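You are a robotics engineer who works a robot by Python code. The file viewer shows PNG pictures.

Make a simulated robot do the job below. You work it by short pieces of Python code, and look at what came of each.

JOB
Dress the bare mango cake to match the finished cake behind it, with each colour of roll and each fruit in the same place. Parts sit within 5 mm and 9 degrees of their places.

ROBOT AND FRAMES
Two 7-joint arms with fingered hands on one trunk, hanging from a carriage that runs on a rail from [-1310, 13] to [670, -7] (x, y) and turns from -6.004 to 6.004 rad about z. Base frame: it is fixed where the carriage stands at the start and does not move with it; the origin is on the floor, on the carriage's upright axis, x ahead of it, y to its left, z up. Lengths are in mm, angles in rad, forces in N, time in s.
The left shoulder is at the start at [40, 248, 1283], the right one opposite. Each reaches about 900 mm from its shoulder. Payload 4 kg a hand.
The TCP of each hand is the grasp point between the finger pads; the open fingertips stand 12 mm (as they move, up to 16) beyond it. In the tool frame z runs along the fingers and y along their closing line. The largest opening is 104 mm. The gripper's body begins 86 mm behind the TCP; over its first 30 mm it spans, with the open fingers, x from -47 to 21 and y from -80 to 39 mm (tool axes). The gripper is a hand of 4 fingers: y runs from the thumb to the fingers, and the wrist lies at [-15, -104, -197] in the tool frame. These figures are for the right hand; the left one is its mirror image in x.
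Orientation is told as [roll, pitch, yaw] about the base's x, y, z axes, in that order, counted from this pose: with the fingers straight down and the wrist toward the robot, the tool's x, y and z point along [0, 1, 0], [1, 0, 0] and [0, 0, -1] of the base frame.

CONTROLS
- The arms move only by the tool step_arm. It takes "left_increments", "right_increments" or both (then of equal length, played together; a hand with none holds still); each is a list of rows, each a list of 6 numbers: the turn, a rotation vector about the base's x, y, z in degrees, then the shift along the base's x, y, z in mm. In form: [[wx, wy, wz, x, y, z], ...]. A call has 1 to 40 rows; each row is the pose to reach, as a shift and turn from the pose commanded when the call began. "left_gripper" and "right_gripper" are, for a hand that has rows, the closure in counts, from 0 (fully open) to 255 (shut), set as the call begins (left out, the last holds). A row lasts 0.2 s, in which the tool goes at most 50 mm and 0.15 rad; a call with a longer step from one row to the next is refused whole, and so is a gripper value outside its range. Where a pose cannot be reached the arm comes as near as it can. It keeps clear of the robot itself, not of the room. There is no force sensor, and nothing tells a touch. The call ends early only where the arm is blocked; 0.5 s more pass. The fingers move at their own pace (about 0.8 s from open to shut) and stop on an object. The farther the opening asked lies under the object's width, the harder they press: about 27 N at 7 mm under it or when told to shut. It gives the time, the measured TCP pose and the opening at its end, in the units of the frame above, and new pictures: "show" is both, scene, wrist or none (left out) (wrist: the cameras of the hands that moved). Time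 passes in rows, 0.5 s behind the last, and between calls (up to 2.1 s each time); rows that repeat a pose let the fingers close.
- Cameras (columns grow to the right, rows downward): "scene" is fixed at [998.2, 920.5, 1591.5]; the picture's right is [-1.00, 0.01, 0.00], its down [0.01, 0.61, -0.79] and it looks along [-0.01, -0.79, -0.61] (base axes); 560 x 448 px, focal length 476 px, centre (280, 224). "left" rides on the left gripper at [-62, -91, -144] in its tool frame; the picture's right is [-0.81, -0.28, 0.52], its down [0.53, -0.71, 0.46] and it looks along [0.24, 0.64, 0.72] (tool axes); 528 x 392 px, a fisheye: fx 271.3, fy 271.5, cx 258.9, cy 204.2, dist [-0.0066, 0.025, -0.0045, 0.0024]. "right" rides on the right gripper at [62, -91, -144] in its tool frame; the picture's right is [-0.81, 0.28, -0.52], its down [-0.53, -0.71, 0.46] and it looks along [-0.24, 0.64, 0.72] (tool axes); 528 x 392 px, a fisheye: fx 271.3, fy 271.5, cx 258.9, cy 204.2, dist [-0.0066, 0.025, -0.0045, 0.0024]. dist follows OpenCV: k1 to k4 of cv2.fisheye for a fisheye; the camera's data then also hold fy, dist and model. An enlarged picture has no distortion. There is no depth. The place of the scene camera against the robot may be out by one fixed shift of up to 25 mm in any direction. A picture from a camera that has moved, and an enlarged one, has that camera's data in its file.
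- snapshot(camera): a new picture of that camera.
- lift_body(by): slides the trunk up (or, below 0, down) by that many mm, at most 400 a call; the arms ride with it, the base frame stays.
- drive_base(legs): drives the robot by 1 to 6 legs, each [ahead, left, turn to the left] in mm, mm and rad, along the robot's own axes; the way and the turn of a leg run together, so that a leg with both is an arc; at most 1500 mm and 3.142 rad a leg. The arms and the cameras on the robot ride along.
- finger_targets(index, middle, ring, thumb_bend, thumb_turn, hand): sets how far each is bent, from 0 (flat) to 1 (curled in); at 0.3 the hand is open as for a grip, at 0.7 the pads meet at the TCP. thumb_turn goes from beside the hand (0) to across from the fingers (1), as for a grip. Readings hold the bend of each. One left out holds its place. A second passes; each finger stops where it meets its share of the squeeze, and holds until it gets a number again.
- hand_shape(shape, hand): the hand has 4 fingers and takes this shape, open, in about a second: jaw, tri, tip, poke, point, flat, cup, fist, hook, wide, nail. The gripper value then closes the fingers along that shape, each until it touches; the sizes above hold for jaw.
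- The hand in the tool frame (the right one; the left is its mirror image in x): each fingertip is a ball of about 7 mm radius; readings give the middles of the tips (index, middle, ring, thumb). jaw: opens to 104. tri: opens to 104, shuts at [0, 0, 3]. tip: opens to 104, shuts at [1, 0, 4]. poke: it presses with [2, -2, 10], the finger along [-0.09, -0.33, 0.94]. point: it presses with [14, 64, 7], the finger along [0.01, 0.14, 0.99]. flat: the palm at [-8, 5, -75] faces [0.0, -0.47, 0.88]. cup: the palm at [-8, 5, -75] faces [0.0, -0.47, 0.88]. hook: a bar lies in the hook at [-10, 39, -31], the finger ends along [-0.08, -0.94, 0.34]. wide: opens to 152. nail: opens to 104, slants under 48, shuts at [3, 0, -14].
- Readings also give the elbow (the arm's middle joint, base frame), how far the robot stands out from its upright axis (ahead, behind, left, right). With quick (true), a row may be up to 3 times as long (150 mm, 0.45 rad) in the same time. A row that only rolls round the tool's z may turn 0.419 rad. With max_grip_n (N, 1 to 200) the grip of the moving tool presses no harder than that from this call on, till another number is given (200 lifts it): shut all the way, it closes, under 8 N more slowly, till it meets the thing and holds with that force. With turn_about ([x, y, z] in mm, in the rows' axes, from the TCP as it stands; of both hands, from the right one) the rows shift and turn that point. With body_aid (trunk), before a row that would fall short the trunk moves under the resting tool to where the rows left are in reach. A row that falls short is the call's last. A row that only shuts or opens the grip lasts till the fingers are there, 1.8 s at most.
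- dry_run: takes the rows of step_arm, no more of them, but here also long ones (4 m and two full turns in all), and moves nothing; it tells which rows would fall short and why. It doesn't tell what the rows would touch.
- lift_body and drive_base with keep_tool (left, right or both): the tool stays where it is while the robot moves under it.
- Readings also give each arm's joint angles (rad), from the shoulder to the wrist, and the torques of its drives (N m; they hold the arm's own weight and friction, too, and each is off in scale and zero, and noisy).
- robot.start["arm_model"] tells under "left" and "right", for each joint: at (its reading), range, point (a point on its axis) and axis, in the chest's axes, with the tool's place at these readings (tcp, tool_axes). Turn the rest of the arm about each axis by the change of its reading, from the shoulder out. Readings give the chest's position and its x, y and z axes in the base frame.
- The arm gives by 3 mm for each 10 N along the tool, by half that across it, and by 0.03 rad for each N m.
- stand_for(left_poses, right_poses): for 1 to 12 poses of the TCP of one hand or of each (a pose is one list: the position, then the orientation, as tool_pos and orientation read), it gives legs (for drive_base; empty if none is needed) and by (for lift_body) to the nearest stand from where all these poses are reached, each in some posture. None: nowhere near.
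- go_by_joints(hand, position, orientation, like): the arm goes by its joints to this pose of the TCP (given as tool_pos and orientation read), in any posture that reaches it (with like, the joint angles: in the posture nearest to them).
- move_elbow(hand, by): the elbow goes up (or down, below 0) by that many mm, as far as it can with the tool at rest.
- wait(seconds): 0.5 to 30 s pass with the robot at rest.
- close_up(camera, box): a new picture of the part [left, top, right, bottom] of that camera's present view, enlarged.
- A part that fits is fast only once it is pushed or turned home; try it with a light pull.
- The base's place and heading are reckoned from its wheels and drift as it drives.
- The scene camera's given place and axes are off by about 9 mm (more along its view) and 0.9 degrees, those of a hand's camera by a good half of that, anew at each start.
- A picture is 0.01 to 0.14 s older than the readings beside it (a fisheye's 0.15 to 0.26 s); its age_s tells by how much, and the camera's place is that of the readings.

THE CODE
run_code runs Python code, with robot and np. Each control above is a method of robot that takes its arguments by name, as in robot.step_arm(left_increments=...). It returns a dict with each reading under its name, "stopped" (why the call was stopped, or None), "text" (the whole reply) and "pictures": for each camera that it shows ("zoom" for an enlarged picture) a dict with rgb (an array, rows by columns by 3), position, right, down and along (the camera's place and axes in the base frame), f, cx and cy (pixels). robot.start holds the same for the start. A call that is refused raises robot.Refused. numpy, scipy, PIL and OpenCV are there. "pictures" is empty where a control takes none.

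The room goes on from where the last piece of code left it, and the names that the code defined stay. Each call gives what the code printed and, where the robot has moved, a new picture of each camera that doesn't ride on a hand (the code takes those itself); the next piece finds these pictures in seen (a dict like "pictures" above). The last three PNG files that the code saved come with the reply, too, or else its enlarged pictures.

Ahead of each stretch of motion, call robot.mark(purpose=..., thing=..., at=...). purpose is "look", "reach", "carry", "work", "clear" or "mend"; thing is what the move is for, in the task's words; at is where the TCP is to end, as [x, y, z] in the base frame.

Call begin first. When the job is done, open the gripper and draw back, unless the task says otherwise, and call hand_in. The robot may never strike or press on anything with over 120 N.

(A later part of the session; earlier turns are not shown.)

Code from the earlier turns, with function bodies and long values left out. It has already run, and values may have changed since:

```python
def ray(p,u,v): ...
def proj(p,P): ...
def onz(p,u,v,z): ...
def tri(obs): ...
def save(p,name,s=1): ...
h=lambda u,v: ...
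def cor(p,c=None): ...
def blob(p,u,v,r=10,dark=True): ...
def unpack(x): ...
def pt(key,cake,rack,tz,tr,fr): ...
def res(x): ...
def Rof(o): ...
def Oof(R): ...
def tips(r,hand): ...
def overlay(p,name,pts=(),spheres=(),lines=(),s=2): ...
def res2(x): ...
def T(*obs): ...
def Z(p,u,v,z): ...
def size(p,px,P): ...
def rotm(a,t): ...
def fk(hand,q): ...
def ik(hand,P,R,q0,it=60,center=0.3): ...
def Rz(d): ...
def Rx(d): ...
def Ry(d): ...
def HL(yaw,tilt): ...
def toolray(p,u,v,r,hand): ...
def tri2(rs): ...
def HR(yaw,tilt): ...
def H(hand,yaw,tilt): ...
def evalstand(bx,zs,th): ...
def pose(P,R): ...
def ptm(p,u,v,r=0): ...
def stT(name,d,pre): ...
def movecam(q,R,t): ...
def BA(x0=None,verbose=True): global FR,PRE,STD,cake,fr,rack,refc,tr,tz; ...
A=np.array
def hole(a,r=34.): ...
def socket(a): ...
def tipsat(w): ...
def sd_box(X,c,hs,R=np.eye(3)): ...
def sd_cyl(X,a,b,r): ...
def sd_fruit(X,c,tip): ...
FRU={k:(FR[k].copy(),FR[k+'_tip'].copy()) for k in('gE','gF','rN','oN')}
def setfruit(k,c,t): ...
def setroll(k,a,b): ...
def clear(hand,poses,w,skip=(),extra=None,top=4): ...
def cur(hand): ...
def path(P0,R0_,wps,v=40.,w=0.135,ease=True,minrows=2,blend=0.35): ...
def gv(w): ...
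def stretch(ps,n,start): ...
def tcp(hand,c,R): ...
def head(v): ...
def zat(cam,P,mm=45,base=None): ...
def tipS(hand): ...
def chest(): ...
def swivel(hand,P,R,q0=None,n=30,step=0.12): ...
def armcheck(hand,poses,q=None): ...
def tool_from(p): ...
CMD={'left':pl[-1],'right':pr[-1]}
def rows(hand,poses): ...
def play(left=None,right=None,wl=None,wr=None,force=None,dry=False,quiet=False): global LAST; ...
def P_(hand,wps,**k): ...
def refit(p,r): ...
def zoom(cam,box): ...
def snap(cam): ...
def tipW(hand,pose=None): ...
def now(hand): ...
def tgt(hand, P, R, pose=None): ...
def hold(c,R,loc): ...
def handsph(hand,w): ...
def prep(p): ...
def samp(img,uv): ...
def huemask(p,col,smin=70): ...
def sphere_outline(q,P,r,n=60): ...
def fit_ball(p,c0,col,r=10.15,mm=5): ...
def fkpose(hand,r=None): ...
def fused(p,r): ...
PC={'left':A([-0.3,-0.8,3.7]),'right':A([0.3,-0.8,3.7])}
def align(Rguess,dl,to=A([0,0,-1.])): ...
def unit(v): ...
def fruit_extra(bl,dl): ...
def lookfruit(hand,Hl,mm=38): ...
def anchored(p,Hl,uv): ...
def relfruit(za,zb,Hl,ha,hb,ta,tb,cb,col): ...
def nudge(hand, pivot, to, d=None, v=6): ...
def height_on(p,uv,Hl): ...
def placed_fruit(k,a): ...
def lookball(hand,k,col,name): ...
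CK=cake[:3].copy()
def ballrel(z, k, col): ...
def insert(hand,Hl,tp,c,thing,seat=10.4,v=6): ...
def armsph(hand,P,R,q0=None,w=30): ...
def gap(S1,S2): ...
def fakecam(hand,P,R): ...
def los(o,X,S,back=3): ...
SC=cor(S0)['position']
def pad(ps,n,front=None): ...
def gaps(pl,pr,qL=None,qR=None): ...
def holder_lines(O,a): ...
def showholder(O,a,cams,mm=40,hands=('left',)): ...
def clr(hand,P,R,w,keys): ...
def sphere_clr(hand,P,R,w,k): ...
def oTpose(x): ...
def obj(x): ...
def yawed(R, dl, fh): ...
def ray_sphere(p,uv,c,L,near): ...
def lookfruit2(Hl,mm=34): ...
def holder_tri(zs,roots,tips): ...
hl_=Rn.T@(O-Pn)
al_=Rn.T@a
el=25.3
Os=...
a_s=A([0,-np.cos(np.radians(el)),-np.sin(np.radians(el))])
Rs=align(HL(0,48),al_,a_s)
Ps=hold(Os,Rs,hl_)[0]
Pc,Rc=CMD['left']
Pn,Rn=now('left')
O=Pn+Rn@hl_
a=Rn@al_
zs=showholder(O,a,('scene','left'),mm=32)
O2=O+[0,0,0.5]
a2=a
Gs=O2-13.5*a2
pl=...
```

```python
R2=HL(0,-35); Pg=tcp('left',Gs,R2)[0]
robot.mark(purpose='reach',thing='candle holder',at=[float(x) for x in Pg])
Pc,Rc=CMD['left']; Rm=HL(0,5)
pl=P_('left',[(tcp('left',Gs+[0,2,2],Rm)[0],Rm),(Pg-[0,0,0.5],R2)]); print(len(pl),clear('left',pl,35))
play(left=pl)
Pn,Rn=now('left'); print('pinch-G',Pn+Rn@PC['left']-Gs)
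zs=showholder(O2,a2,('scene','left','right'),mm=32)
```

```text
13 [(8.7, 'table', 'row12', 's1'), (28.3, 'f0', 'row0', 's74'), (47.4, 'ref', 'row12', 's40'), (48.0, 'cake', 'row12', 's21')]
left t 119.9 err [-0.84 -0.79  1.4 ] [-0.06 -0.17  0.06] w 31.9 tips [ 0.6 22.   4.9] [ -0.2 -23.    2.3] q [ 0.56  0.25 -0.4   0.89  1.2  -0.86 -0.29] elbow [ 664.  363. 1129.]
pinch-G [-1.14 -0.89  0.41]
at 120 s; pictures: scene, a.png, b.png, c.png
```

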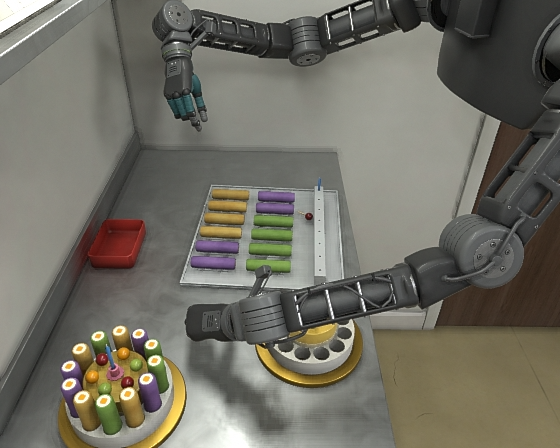

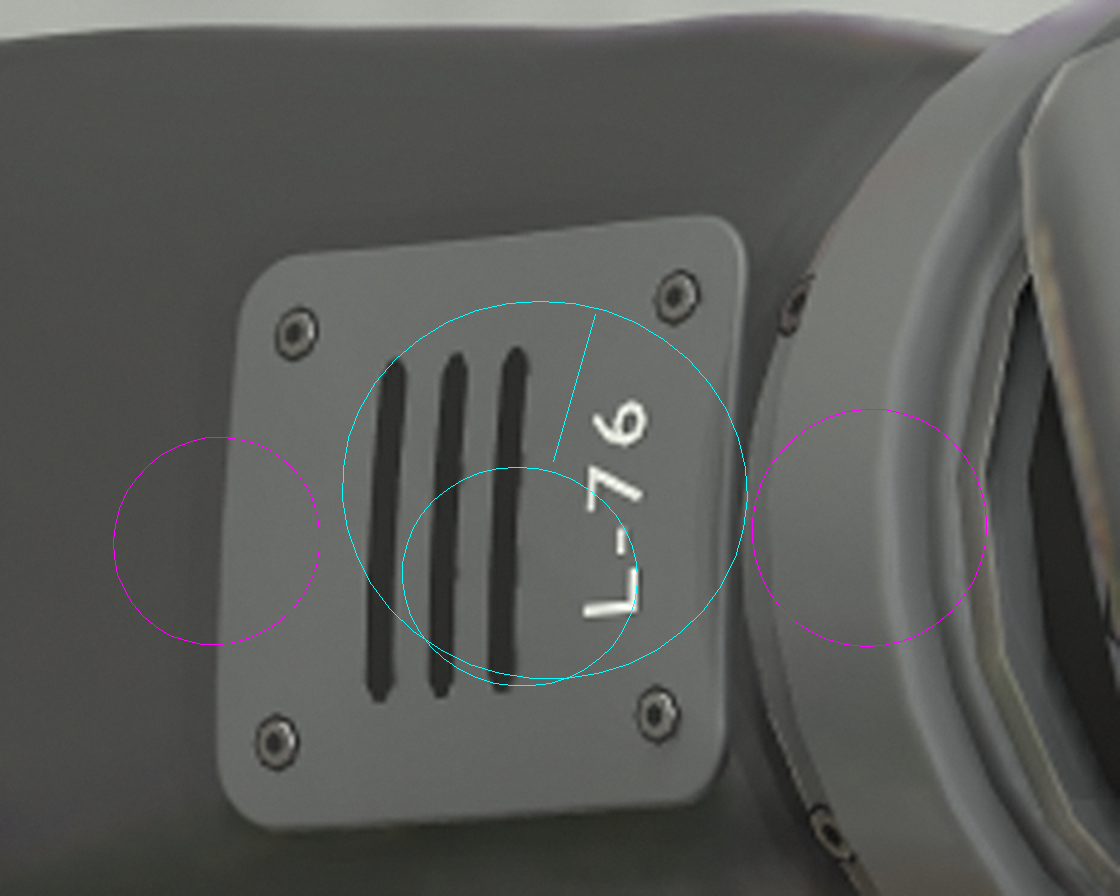

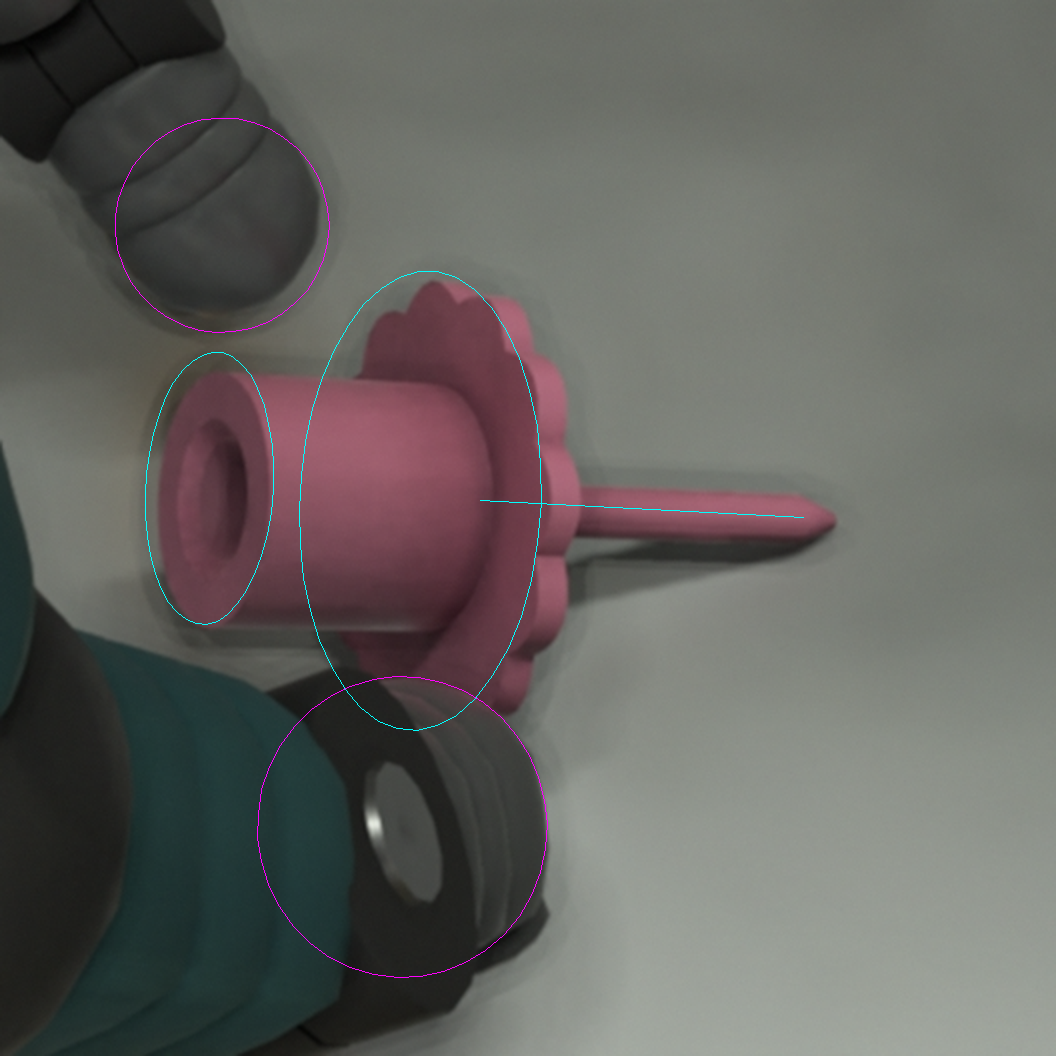

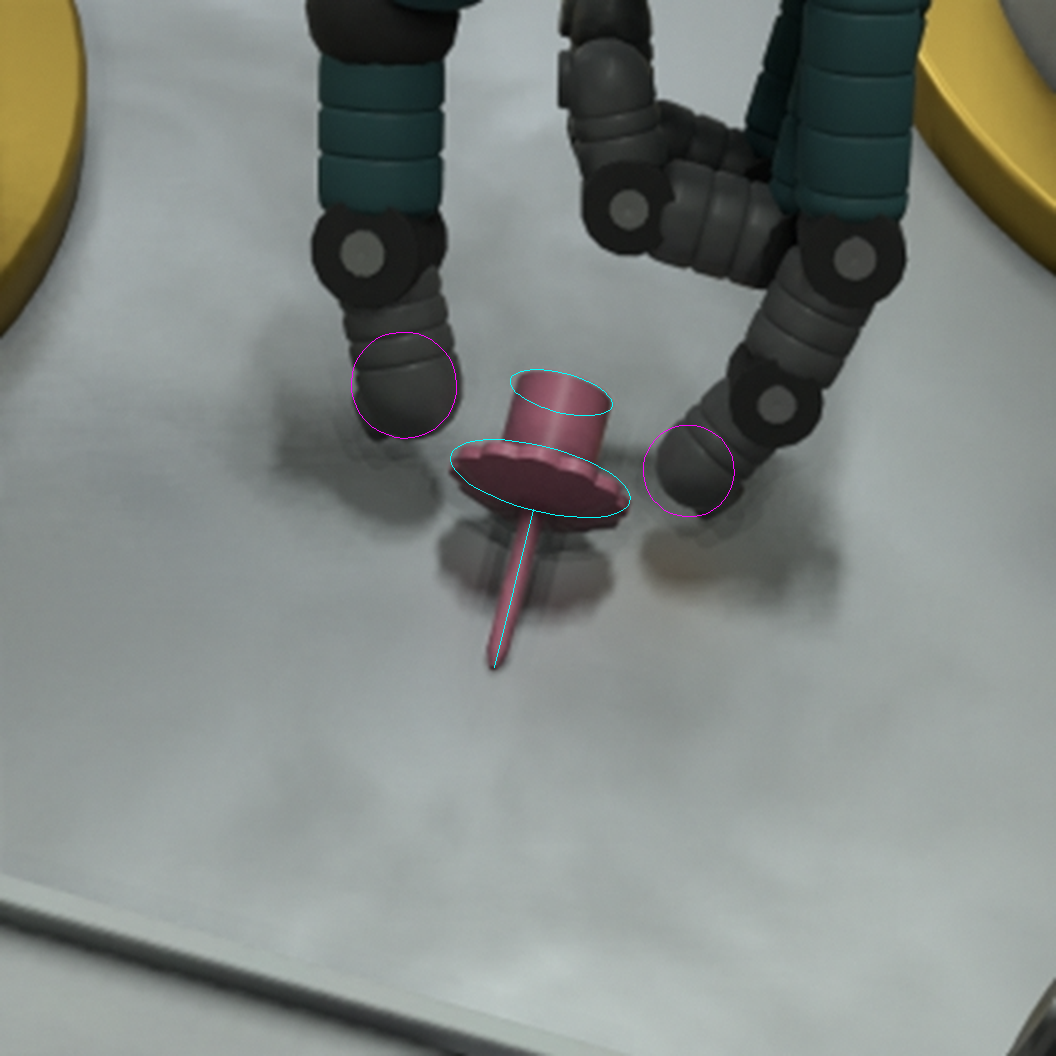

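```python
play(left=[CMD['left']],wl=0,force=10)
Pn,Rn=now('left'); hl_=Rn.T@(O2+1.2*a2-Pn); hl_[1]=-2; al_=Rn.T@a2
robot.mark(purpose='carry',thing='candle holder',at=[float(x) for x in CK+[0,0,22]])
Pc,Rc=CMD['left']; play(left=P_('left',[(Pc+[0,0,30],Rc)],v=16))
Pn,Rn=now('left')
zs=showholder(Pn+Rn@hl_,Rn@al_,('left','right'),mm=32)
```

```text
left t 121.8 err [-0.74 -0.99  1.5 ] [ 0.05  0.06 -0.11] w 13.9 tips [-1.5 11.3  3. ] [ -0.5 -12.4   1.9] q [ 0.56  0.25 -0.4   0.9   1.2  -0.85 -0.28] elbow [ 664.  363. 1129.]
left t 123.1 err [-1.14  0.51  0.1 ] [ 0.05  0.06 -0.11] w 13.9 tips [-1.5 11.3  3. ] [ -0.5 -12.4   1.9] q [ 0.55  0.3  -0.43  1.01  1.18 -0.89 -0.17] elbow [ 658.  375. 1130.]
at 123 s; pictures: scene, a.png, b.png
```

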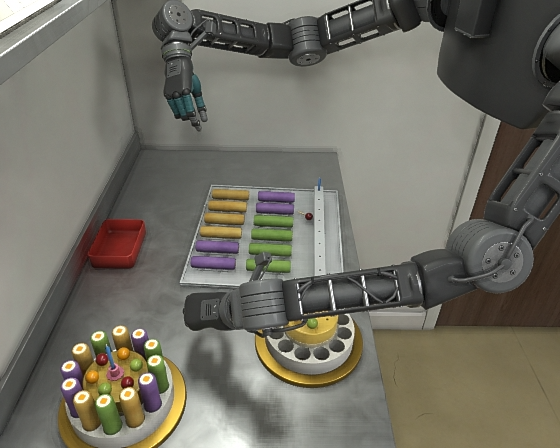

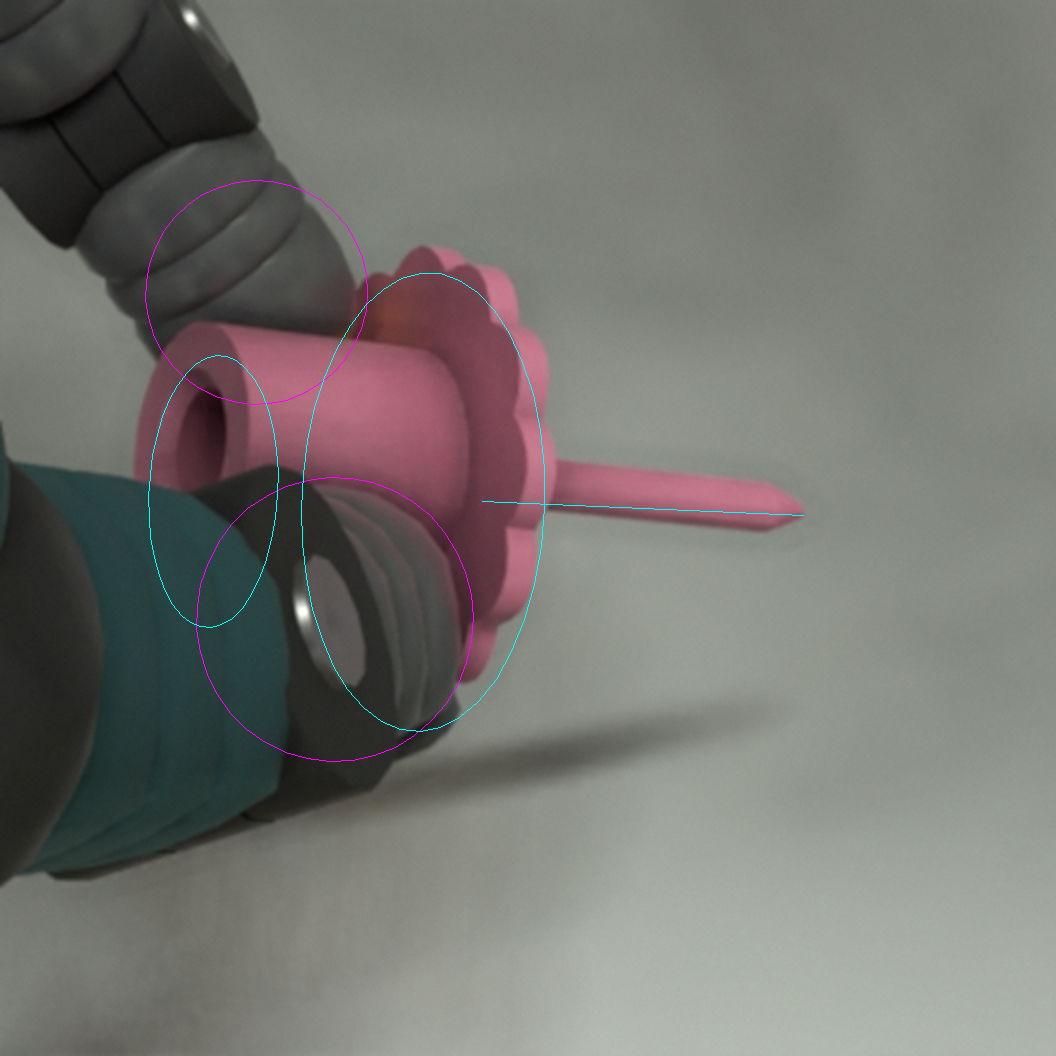

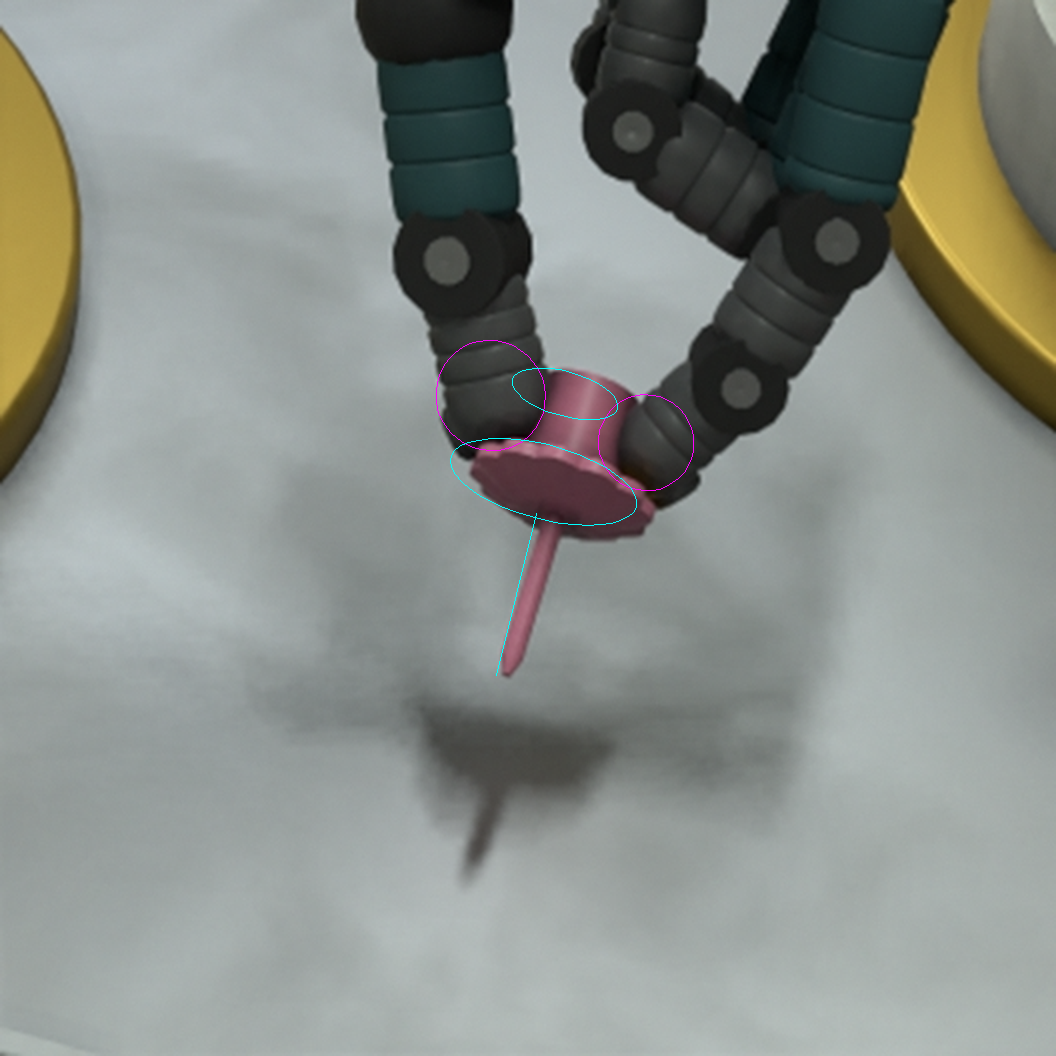

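```python
def rdir(q,u):
    r_=ray(q,*h(*u)); return unit(r_[1] if isinstance(r_,tuple) else r_)
def axis2(qs,shafts,tips):
    N=A([unit(np.cross(rdir(q,s),rdir(q,t))) for q,s,t in zip(qs,shafts,tips)])
    a=np.linalg.svd(N)[2][-1]; Tp,e=tri([(q,*h(*t)) for q,t in zip(qs,tips)])
    if a@(rdir(qs[0],tips[0])-rdir(qs[0],shafts[0]))<0: a=-a
    print('tip',Tp,e,'axis',a,'plane angle %.0f'%np.degrees(np.arccos(abs(N[0]@N[1])))); return Tp,a
Tp,a=axis2([cor(z) for z in zs],[(570,486),(551,523)],[(804,513),(506,676)])
Pn,Rn=zs[0]['tool']; print(Rn.T@a,al_,Rn.T@(Tp-Pn),hl_+26*al_)
```

```text
tip [1102.03  255.55  888.8 ] [0.6, 0.6] axis [-0.05 -0.89 -0.45] plane angle 42
[-0.47 -0.04  0.88] [-0.5   0.    0.87] [-19.01  -1.13  38.91] [-19.05  -1.93  38.92]
at 123 s; pictures: none, as the robot has not moved
```

```python
al_=unit(Rn.T@a); tl_=Rn.T@(Tp-Pn); hl_=tl_-26*al_
Rp=yawed(HL(-40,30),al_,48); Pp=hold(CK+[0,0,6],Rp,tl_)[0]
ex=A([np.r_[hl_+al_*s,r_] for s,r_ in((24,2),(12,2),(-4,14))])
Pc,Rc=CMD['left']
pl=P_('left',[(Pc+[-15,5,70],HL(-8,-20)),(Pp+[50,-10,38],HL(-32,18)),(Pp+[0,0,25],Rp),(Pp,Rp)],v=36)
pl=pl[:-2]+path(*pl[-3],[pl[-1]],v=10)
print(len(pl),clear('left',pl,15,extra=ex),armcheck('left',pl)); print(play(left=pl,dry=True)['text'][:60])
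for dz in(20,24,28): print(dz,clear('left',[(Pp-[0,0,dz],Rp)],14,top=2),clear('left',[(Pp-[0,0,dz],Rp)],24,top=2))
play(left=pl)
def lookholder(cams=('scene','left','right'),mm=30):
    Pn,Rn=now('left'); O=Pn+Rn@hl_; a=Rn@al_; out=[]
    for cam,n in zip(cams,'abc'):
        z=zat(cam,(O+CK)/2,mm); overlay(z,n+'.png',pts=[CK],lines=holder_lines(O,a)[1:]+[[O+25*a,O+26*a]]); out.append(z)
    print('pred tip-hole',O+26*a-CK); return out
zs=lookholder()
```

```text
15 [(5.3, 'cake', 'row14', 's75'), (17.3, 'prN', 'row11', 's75'), (18.1, 'poN', 'row14', 's77'), (18.2, 'pgE', 'row14', 's77')] arm clear [('cake', 105), ('ref', 141)] margin 0.31 err 0.0 elbow [ 473.  507. 1190.] q [ 0.11  0.98 -0.65  2.2   0.33 -0.86 -0.03]
every row is in reach
left fingertips at the last pose, as n
20 [(9.7, 'prN', 'row0', 's12'), (13.3, 'poT', 'row0', 's10')] [(6.0, 'prN', 'row0', 's0'), (12.9, 'pgE', 'row0', 's1')]
24 [(7.2, 'prN', 'row0', 's12'), (10.2, 'poT', 'row0', 's10')] [(3.6, 'prN', 'row0', 's0'), (10.5, 'poT', 'row0', 's10')]
28 [(5.2, 'prN', 'row0', 's12'), (7.3, 'poT', 'row0', 's10')] [(1.6, 'prN', 'row0', 's12'), (7.6, 'poT', 'row0', 's10')]
left t 126.5 err [-0.39  0.69  1.4 ] [-0.28  0.23  0.16] w 14.0 tips [-1.5 11.3  3. ] [ -0.8 -12.    2.3] q [ 0.09  0.96 -0.62  2.2   0.35 -0.86 -0.05] elbow [ 469.  505. 1187.]
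pred tip-hole [-0.89  0.58  6.99]
at 127 s; pictures: scene, a.png, b.png, c.png
```

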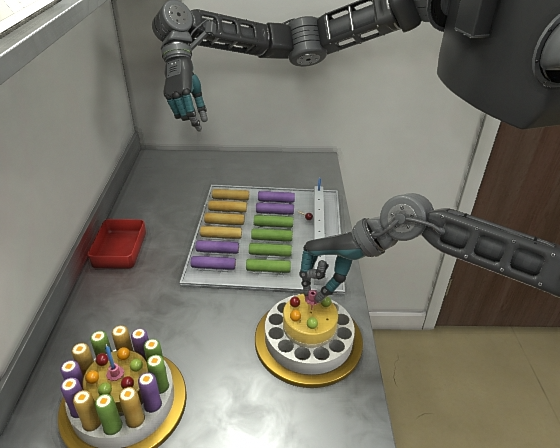

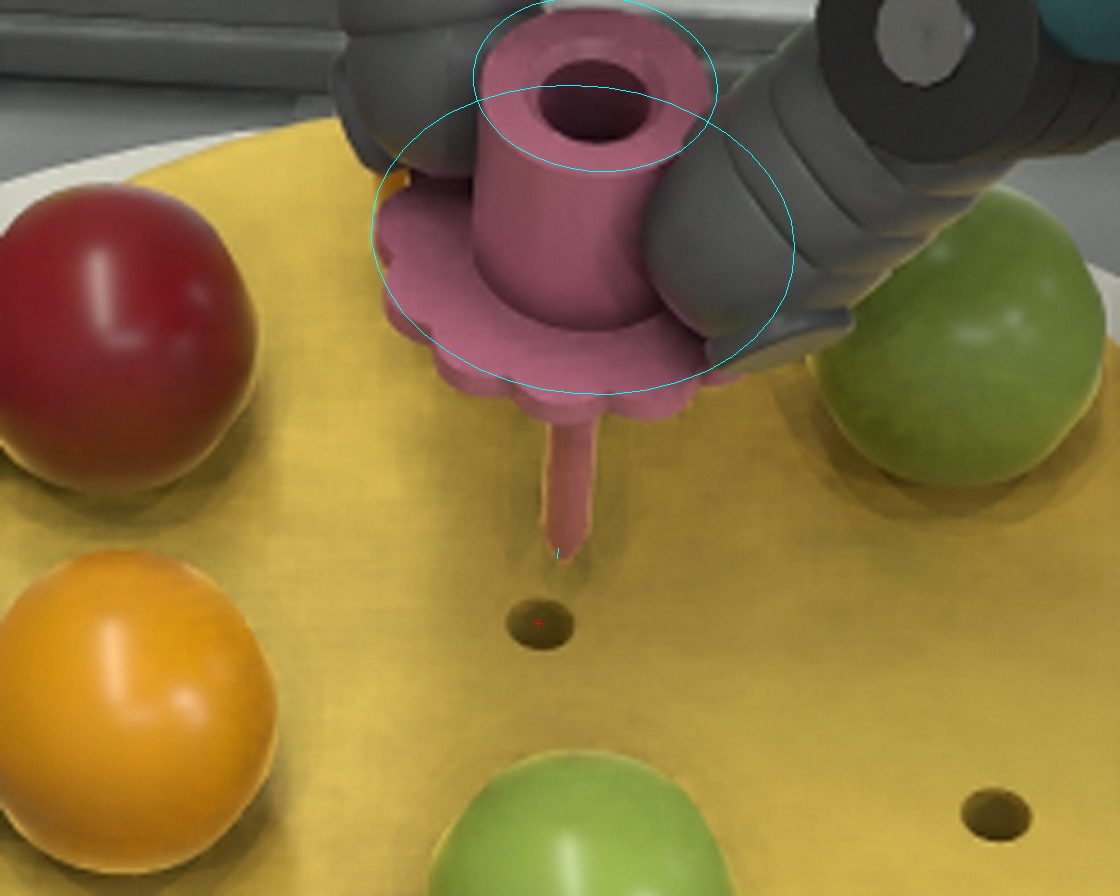

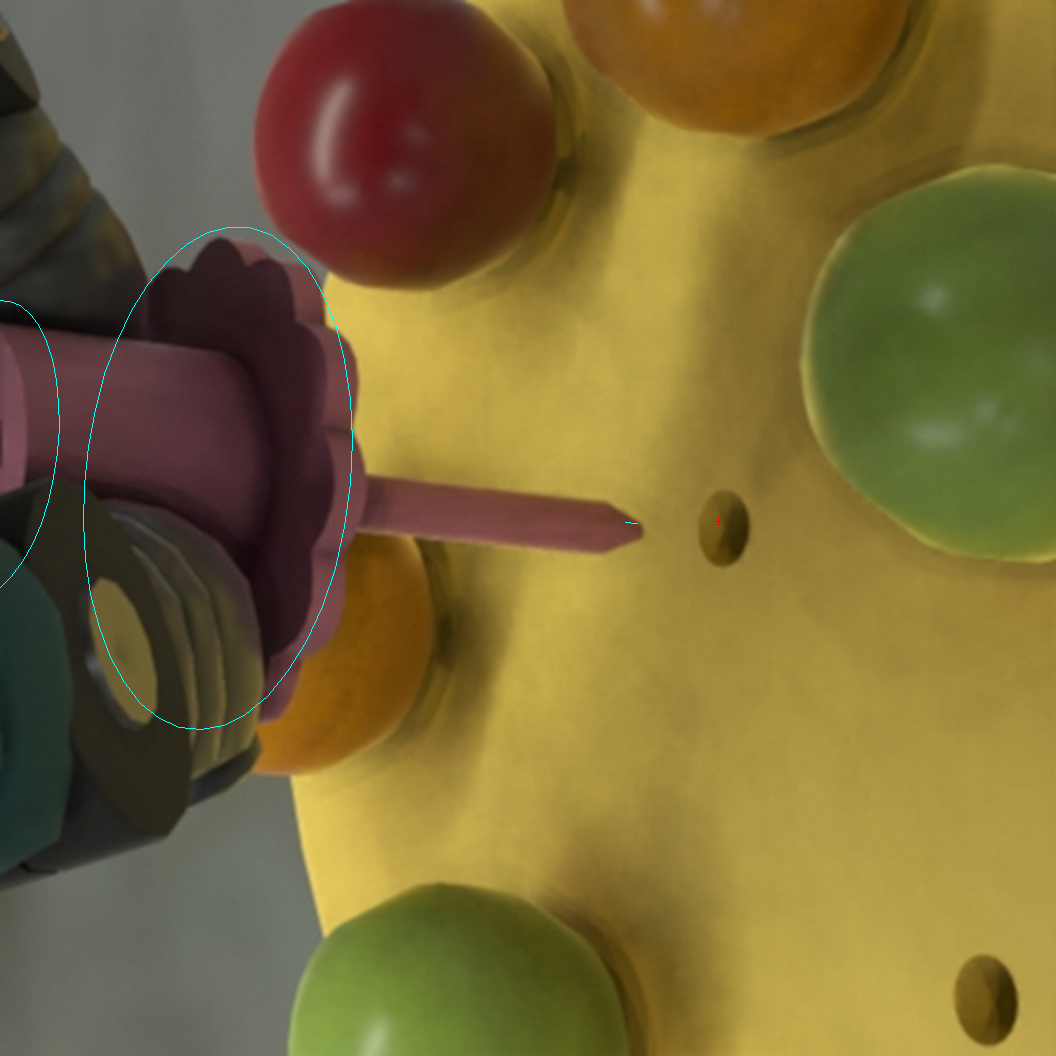

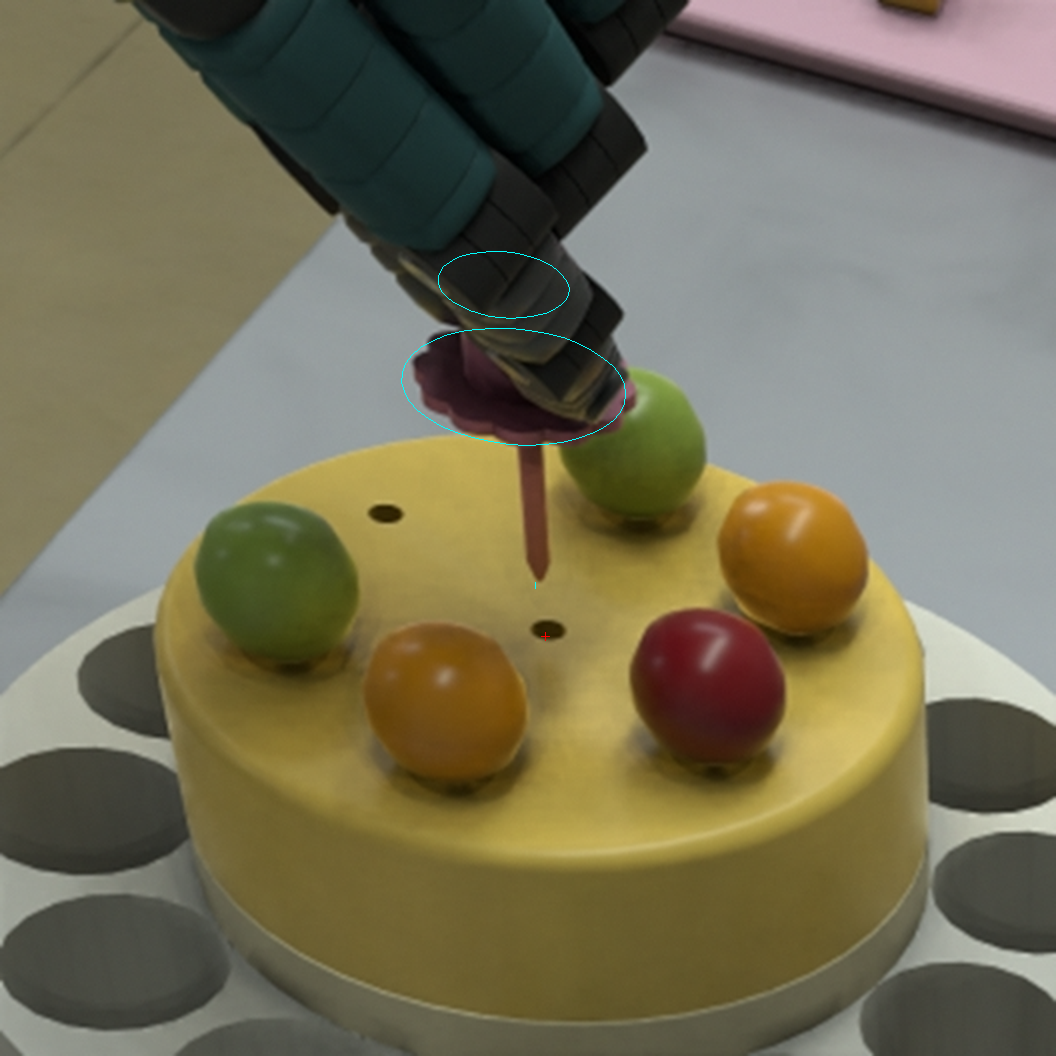

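```python
qs=[anchored(z,CK,h(*u)) for z,u in zip(zs,[(540.5,624),(724,528),(548,630)])]
Tp,a=axis2(qs,[(572,428),(378,504),(530,452)],[(563,560),(643,533),(540,581)])
print(Tp-CK)
```

```text
tip [914.2  324.54 948.22] [0.1, 0.1, 0.2] axis [-0.02 -0.02 -1.  ] plane angle 69
[-0.94  0.77  7.1 ]
at 127 s; pictures: none, as the robot has not moved
```

```python
P1,R1=nudge('left',Tp,CK+[0,0,4],a)
robot.mark(purpose='work',thing='candle holder',at=[float(x) for x in P1-[0,0,24]])
pl=P_('left',[(P1,R1)])+path(P1,R1,[(P1-[0,0,24],R1)],v=6)
play(left=pl)
zs=lookholder()
```

```text
left t 128.4 err [-1.79  1.01  2.16] [-0.15  0.15  0.17] w 13.9 tips [-1.5 11.3  3. ] [ -0.3 -12.4   1.7] q [ 0.05  0.93 -0.64  2.15  0.25 -0.81 -0.04] elbow [ 465.  492. 1175.]
pred tip-hole [ -0.94   0.11 -19.48]
at 128 s; pictures: scene, a.png, b.png, c.png
```

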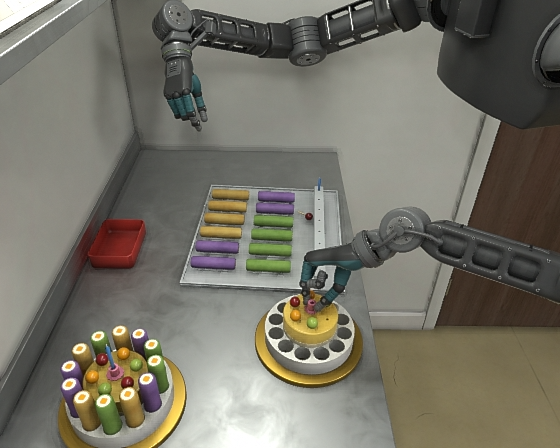

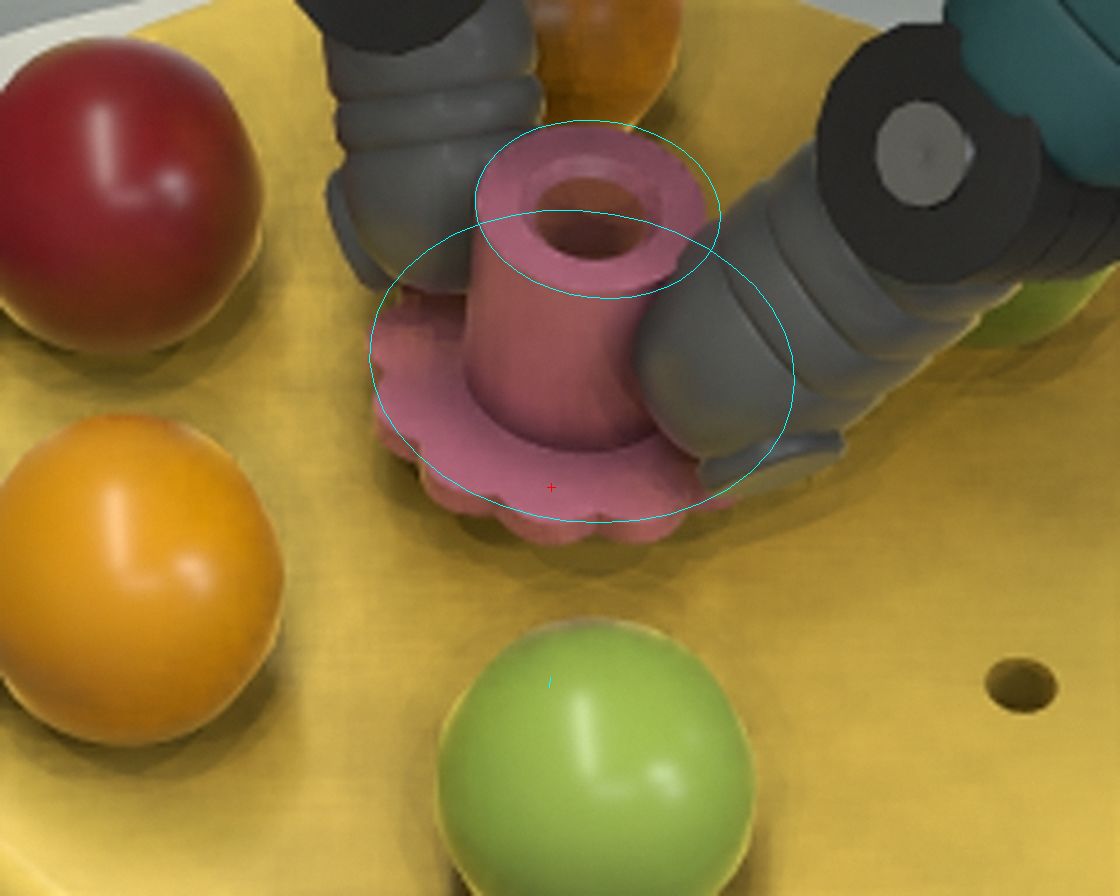

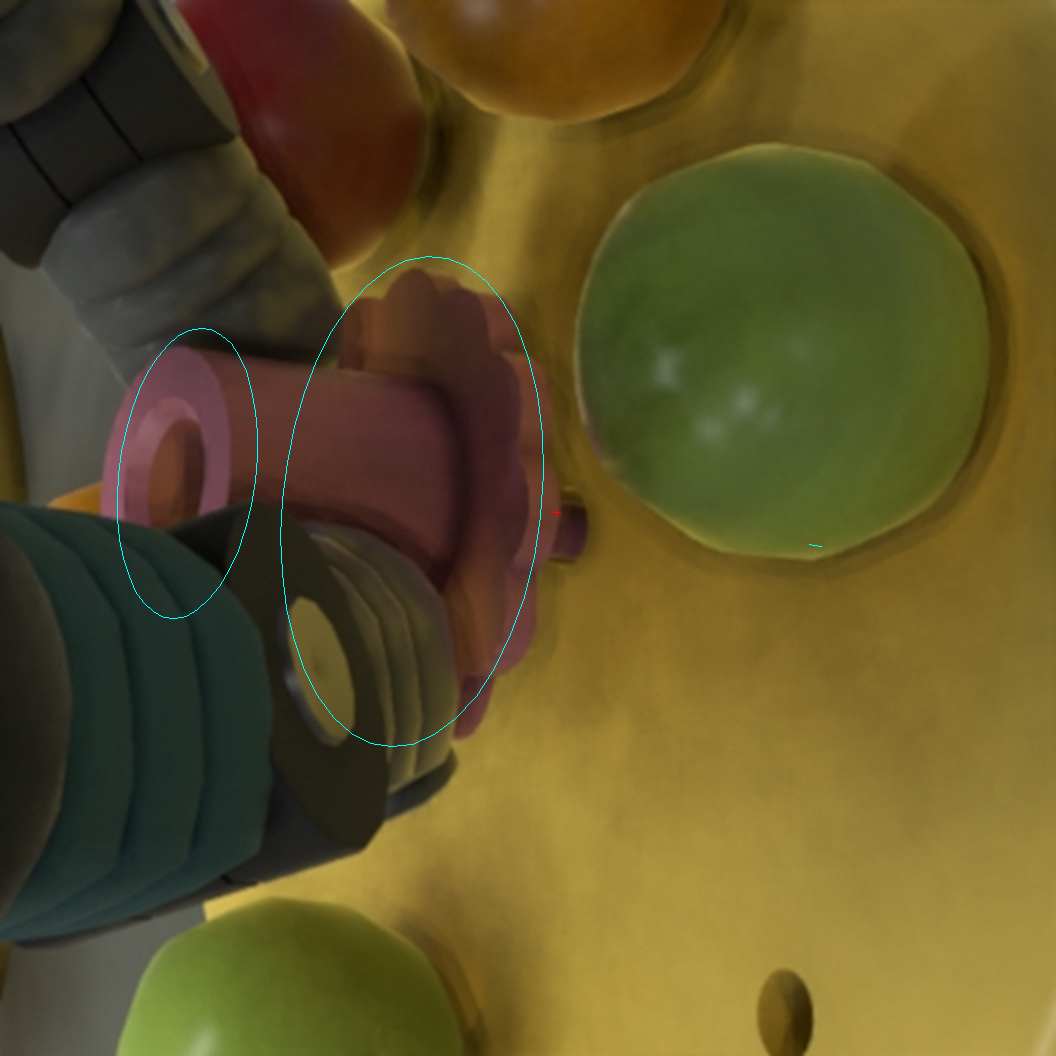

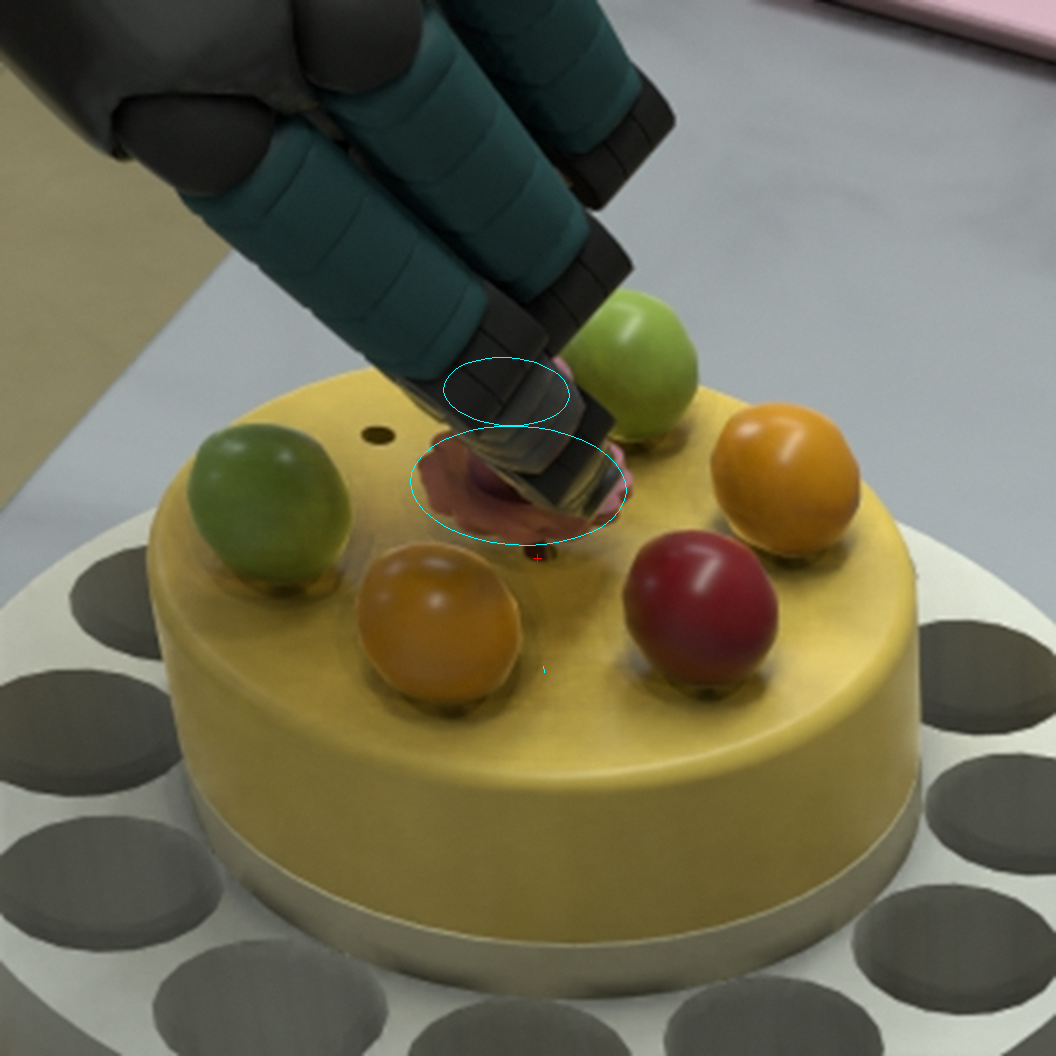

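```python
print(FRU['rT'])
cF=A(FRU['rT'][0]); tF=A(FRU['rT'][1])
za=zat('scene',(cF+tF)/2,36); zo=zat('right',(cF+tF)/2,36)
for z,n in((za,'a.png'),(zo,'b.png')): overlay(z,n,spheres=[(cF,10)],pts=[tF])
```

```text
(array([891.67, -65.53, 877.8 ]), array([920.1, -87.8, 877.6]))
at 128 s; pictures: a.png, b.png
```

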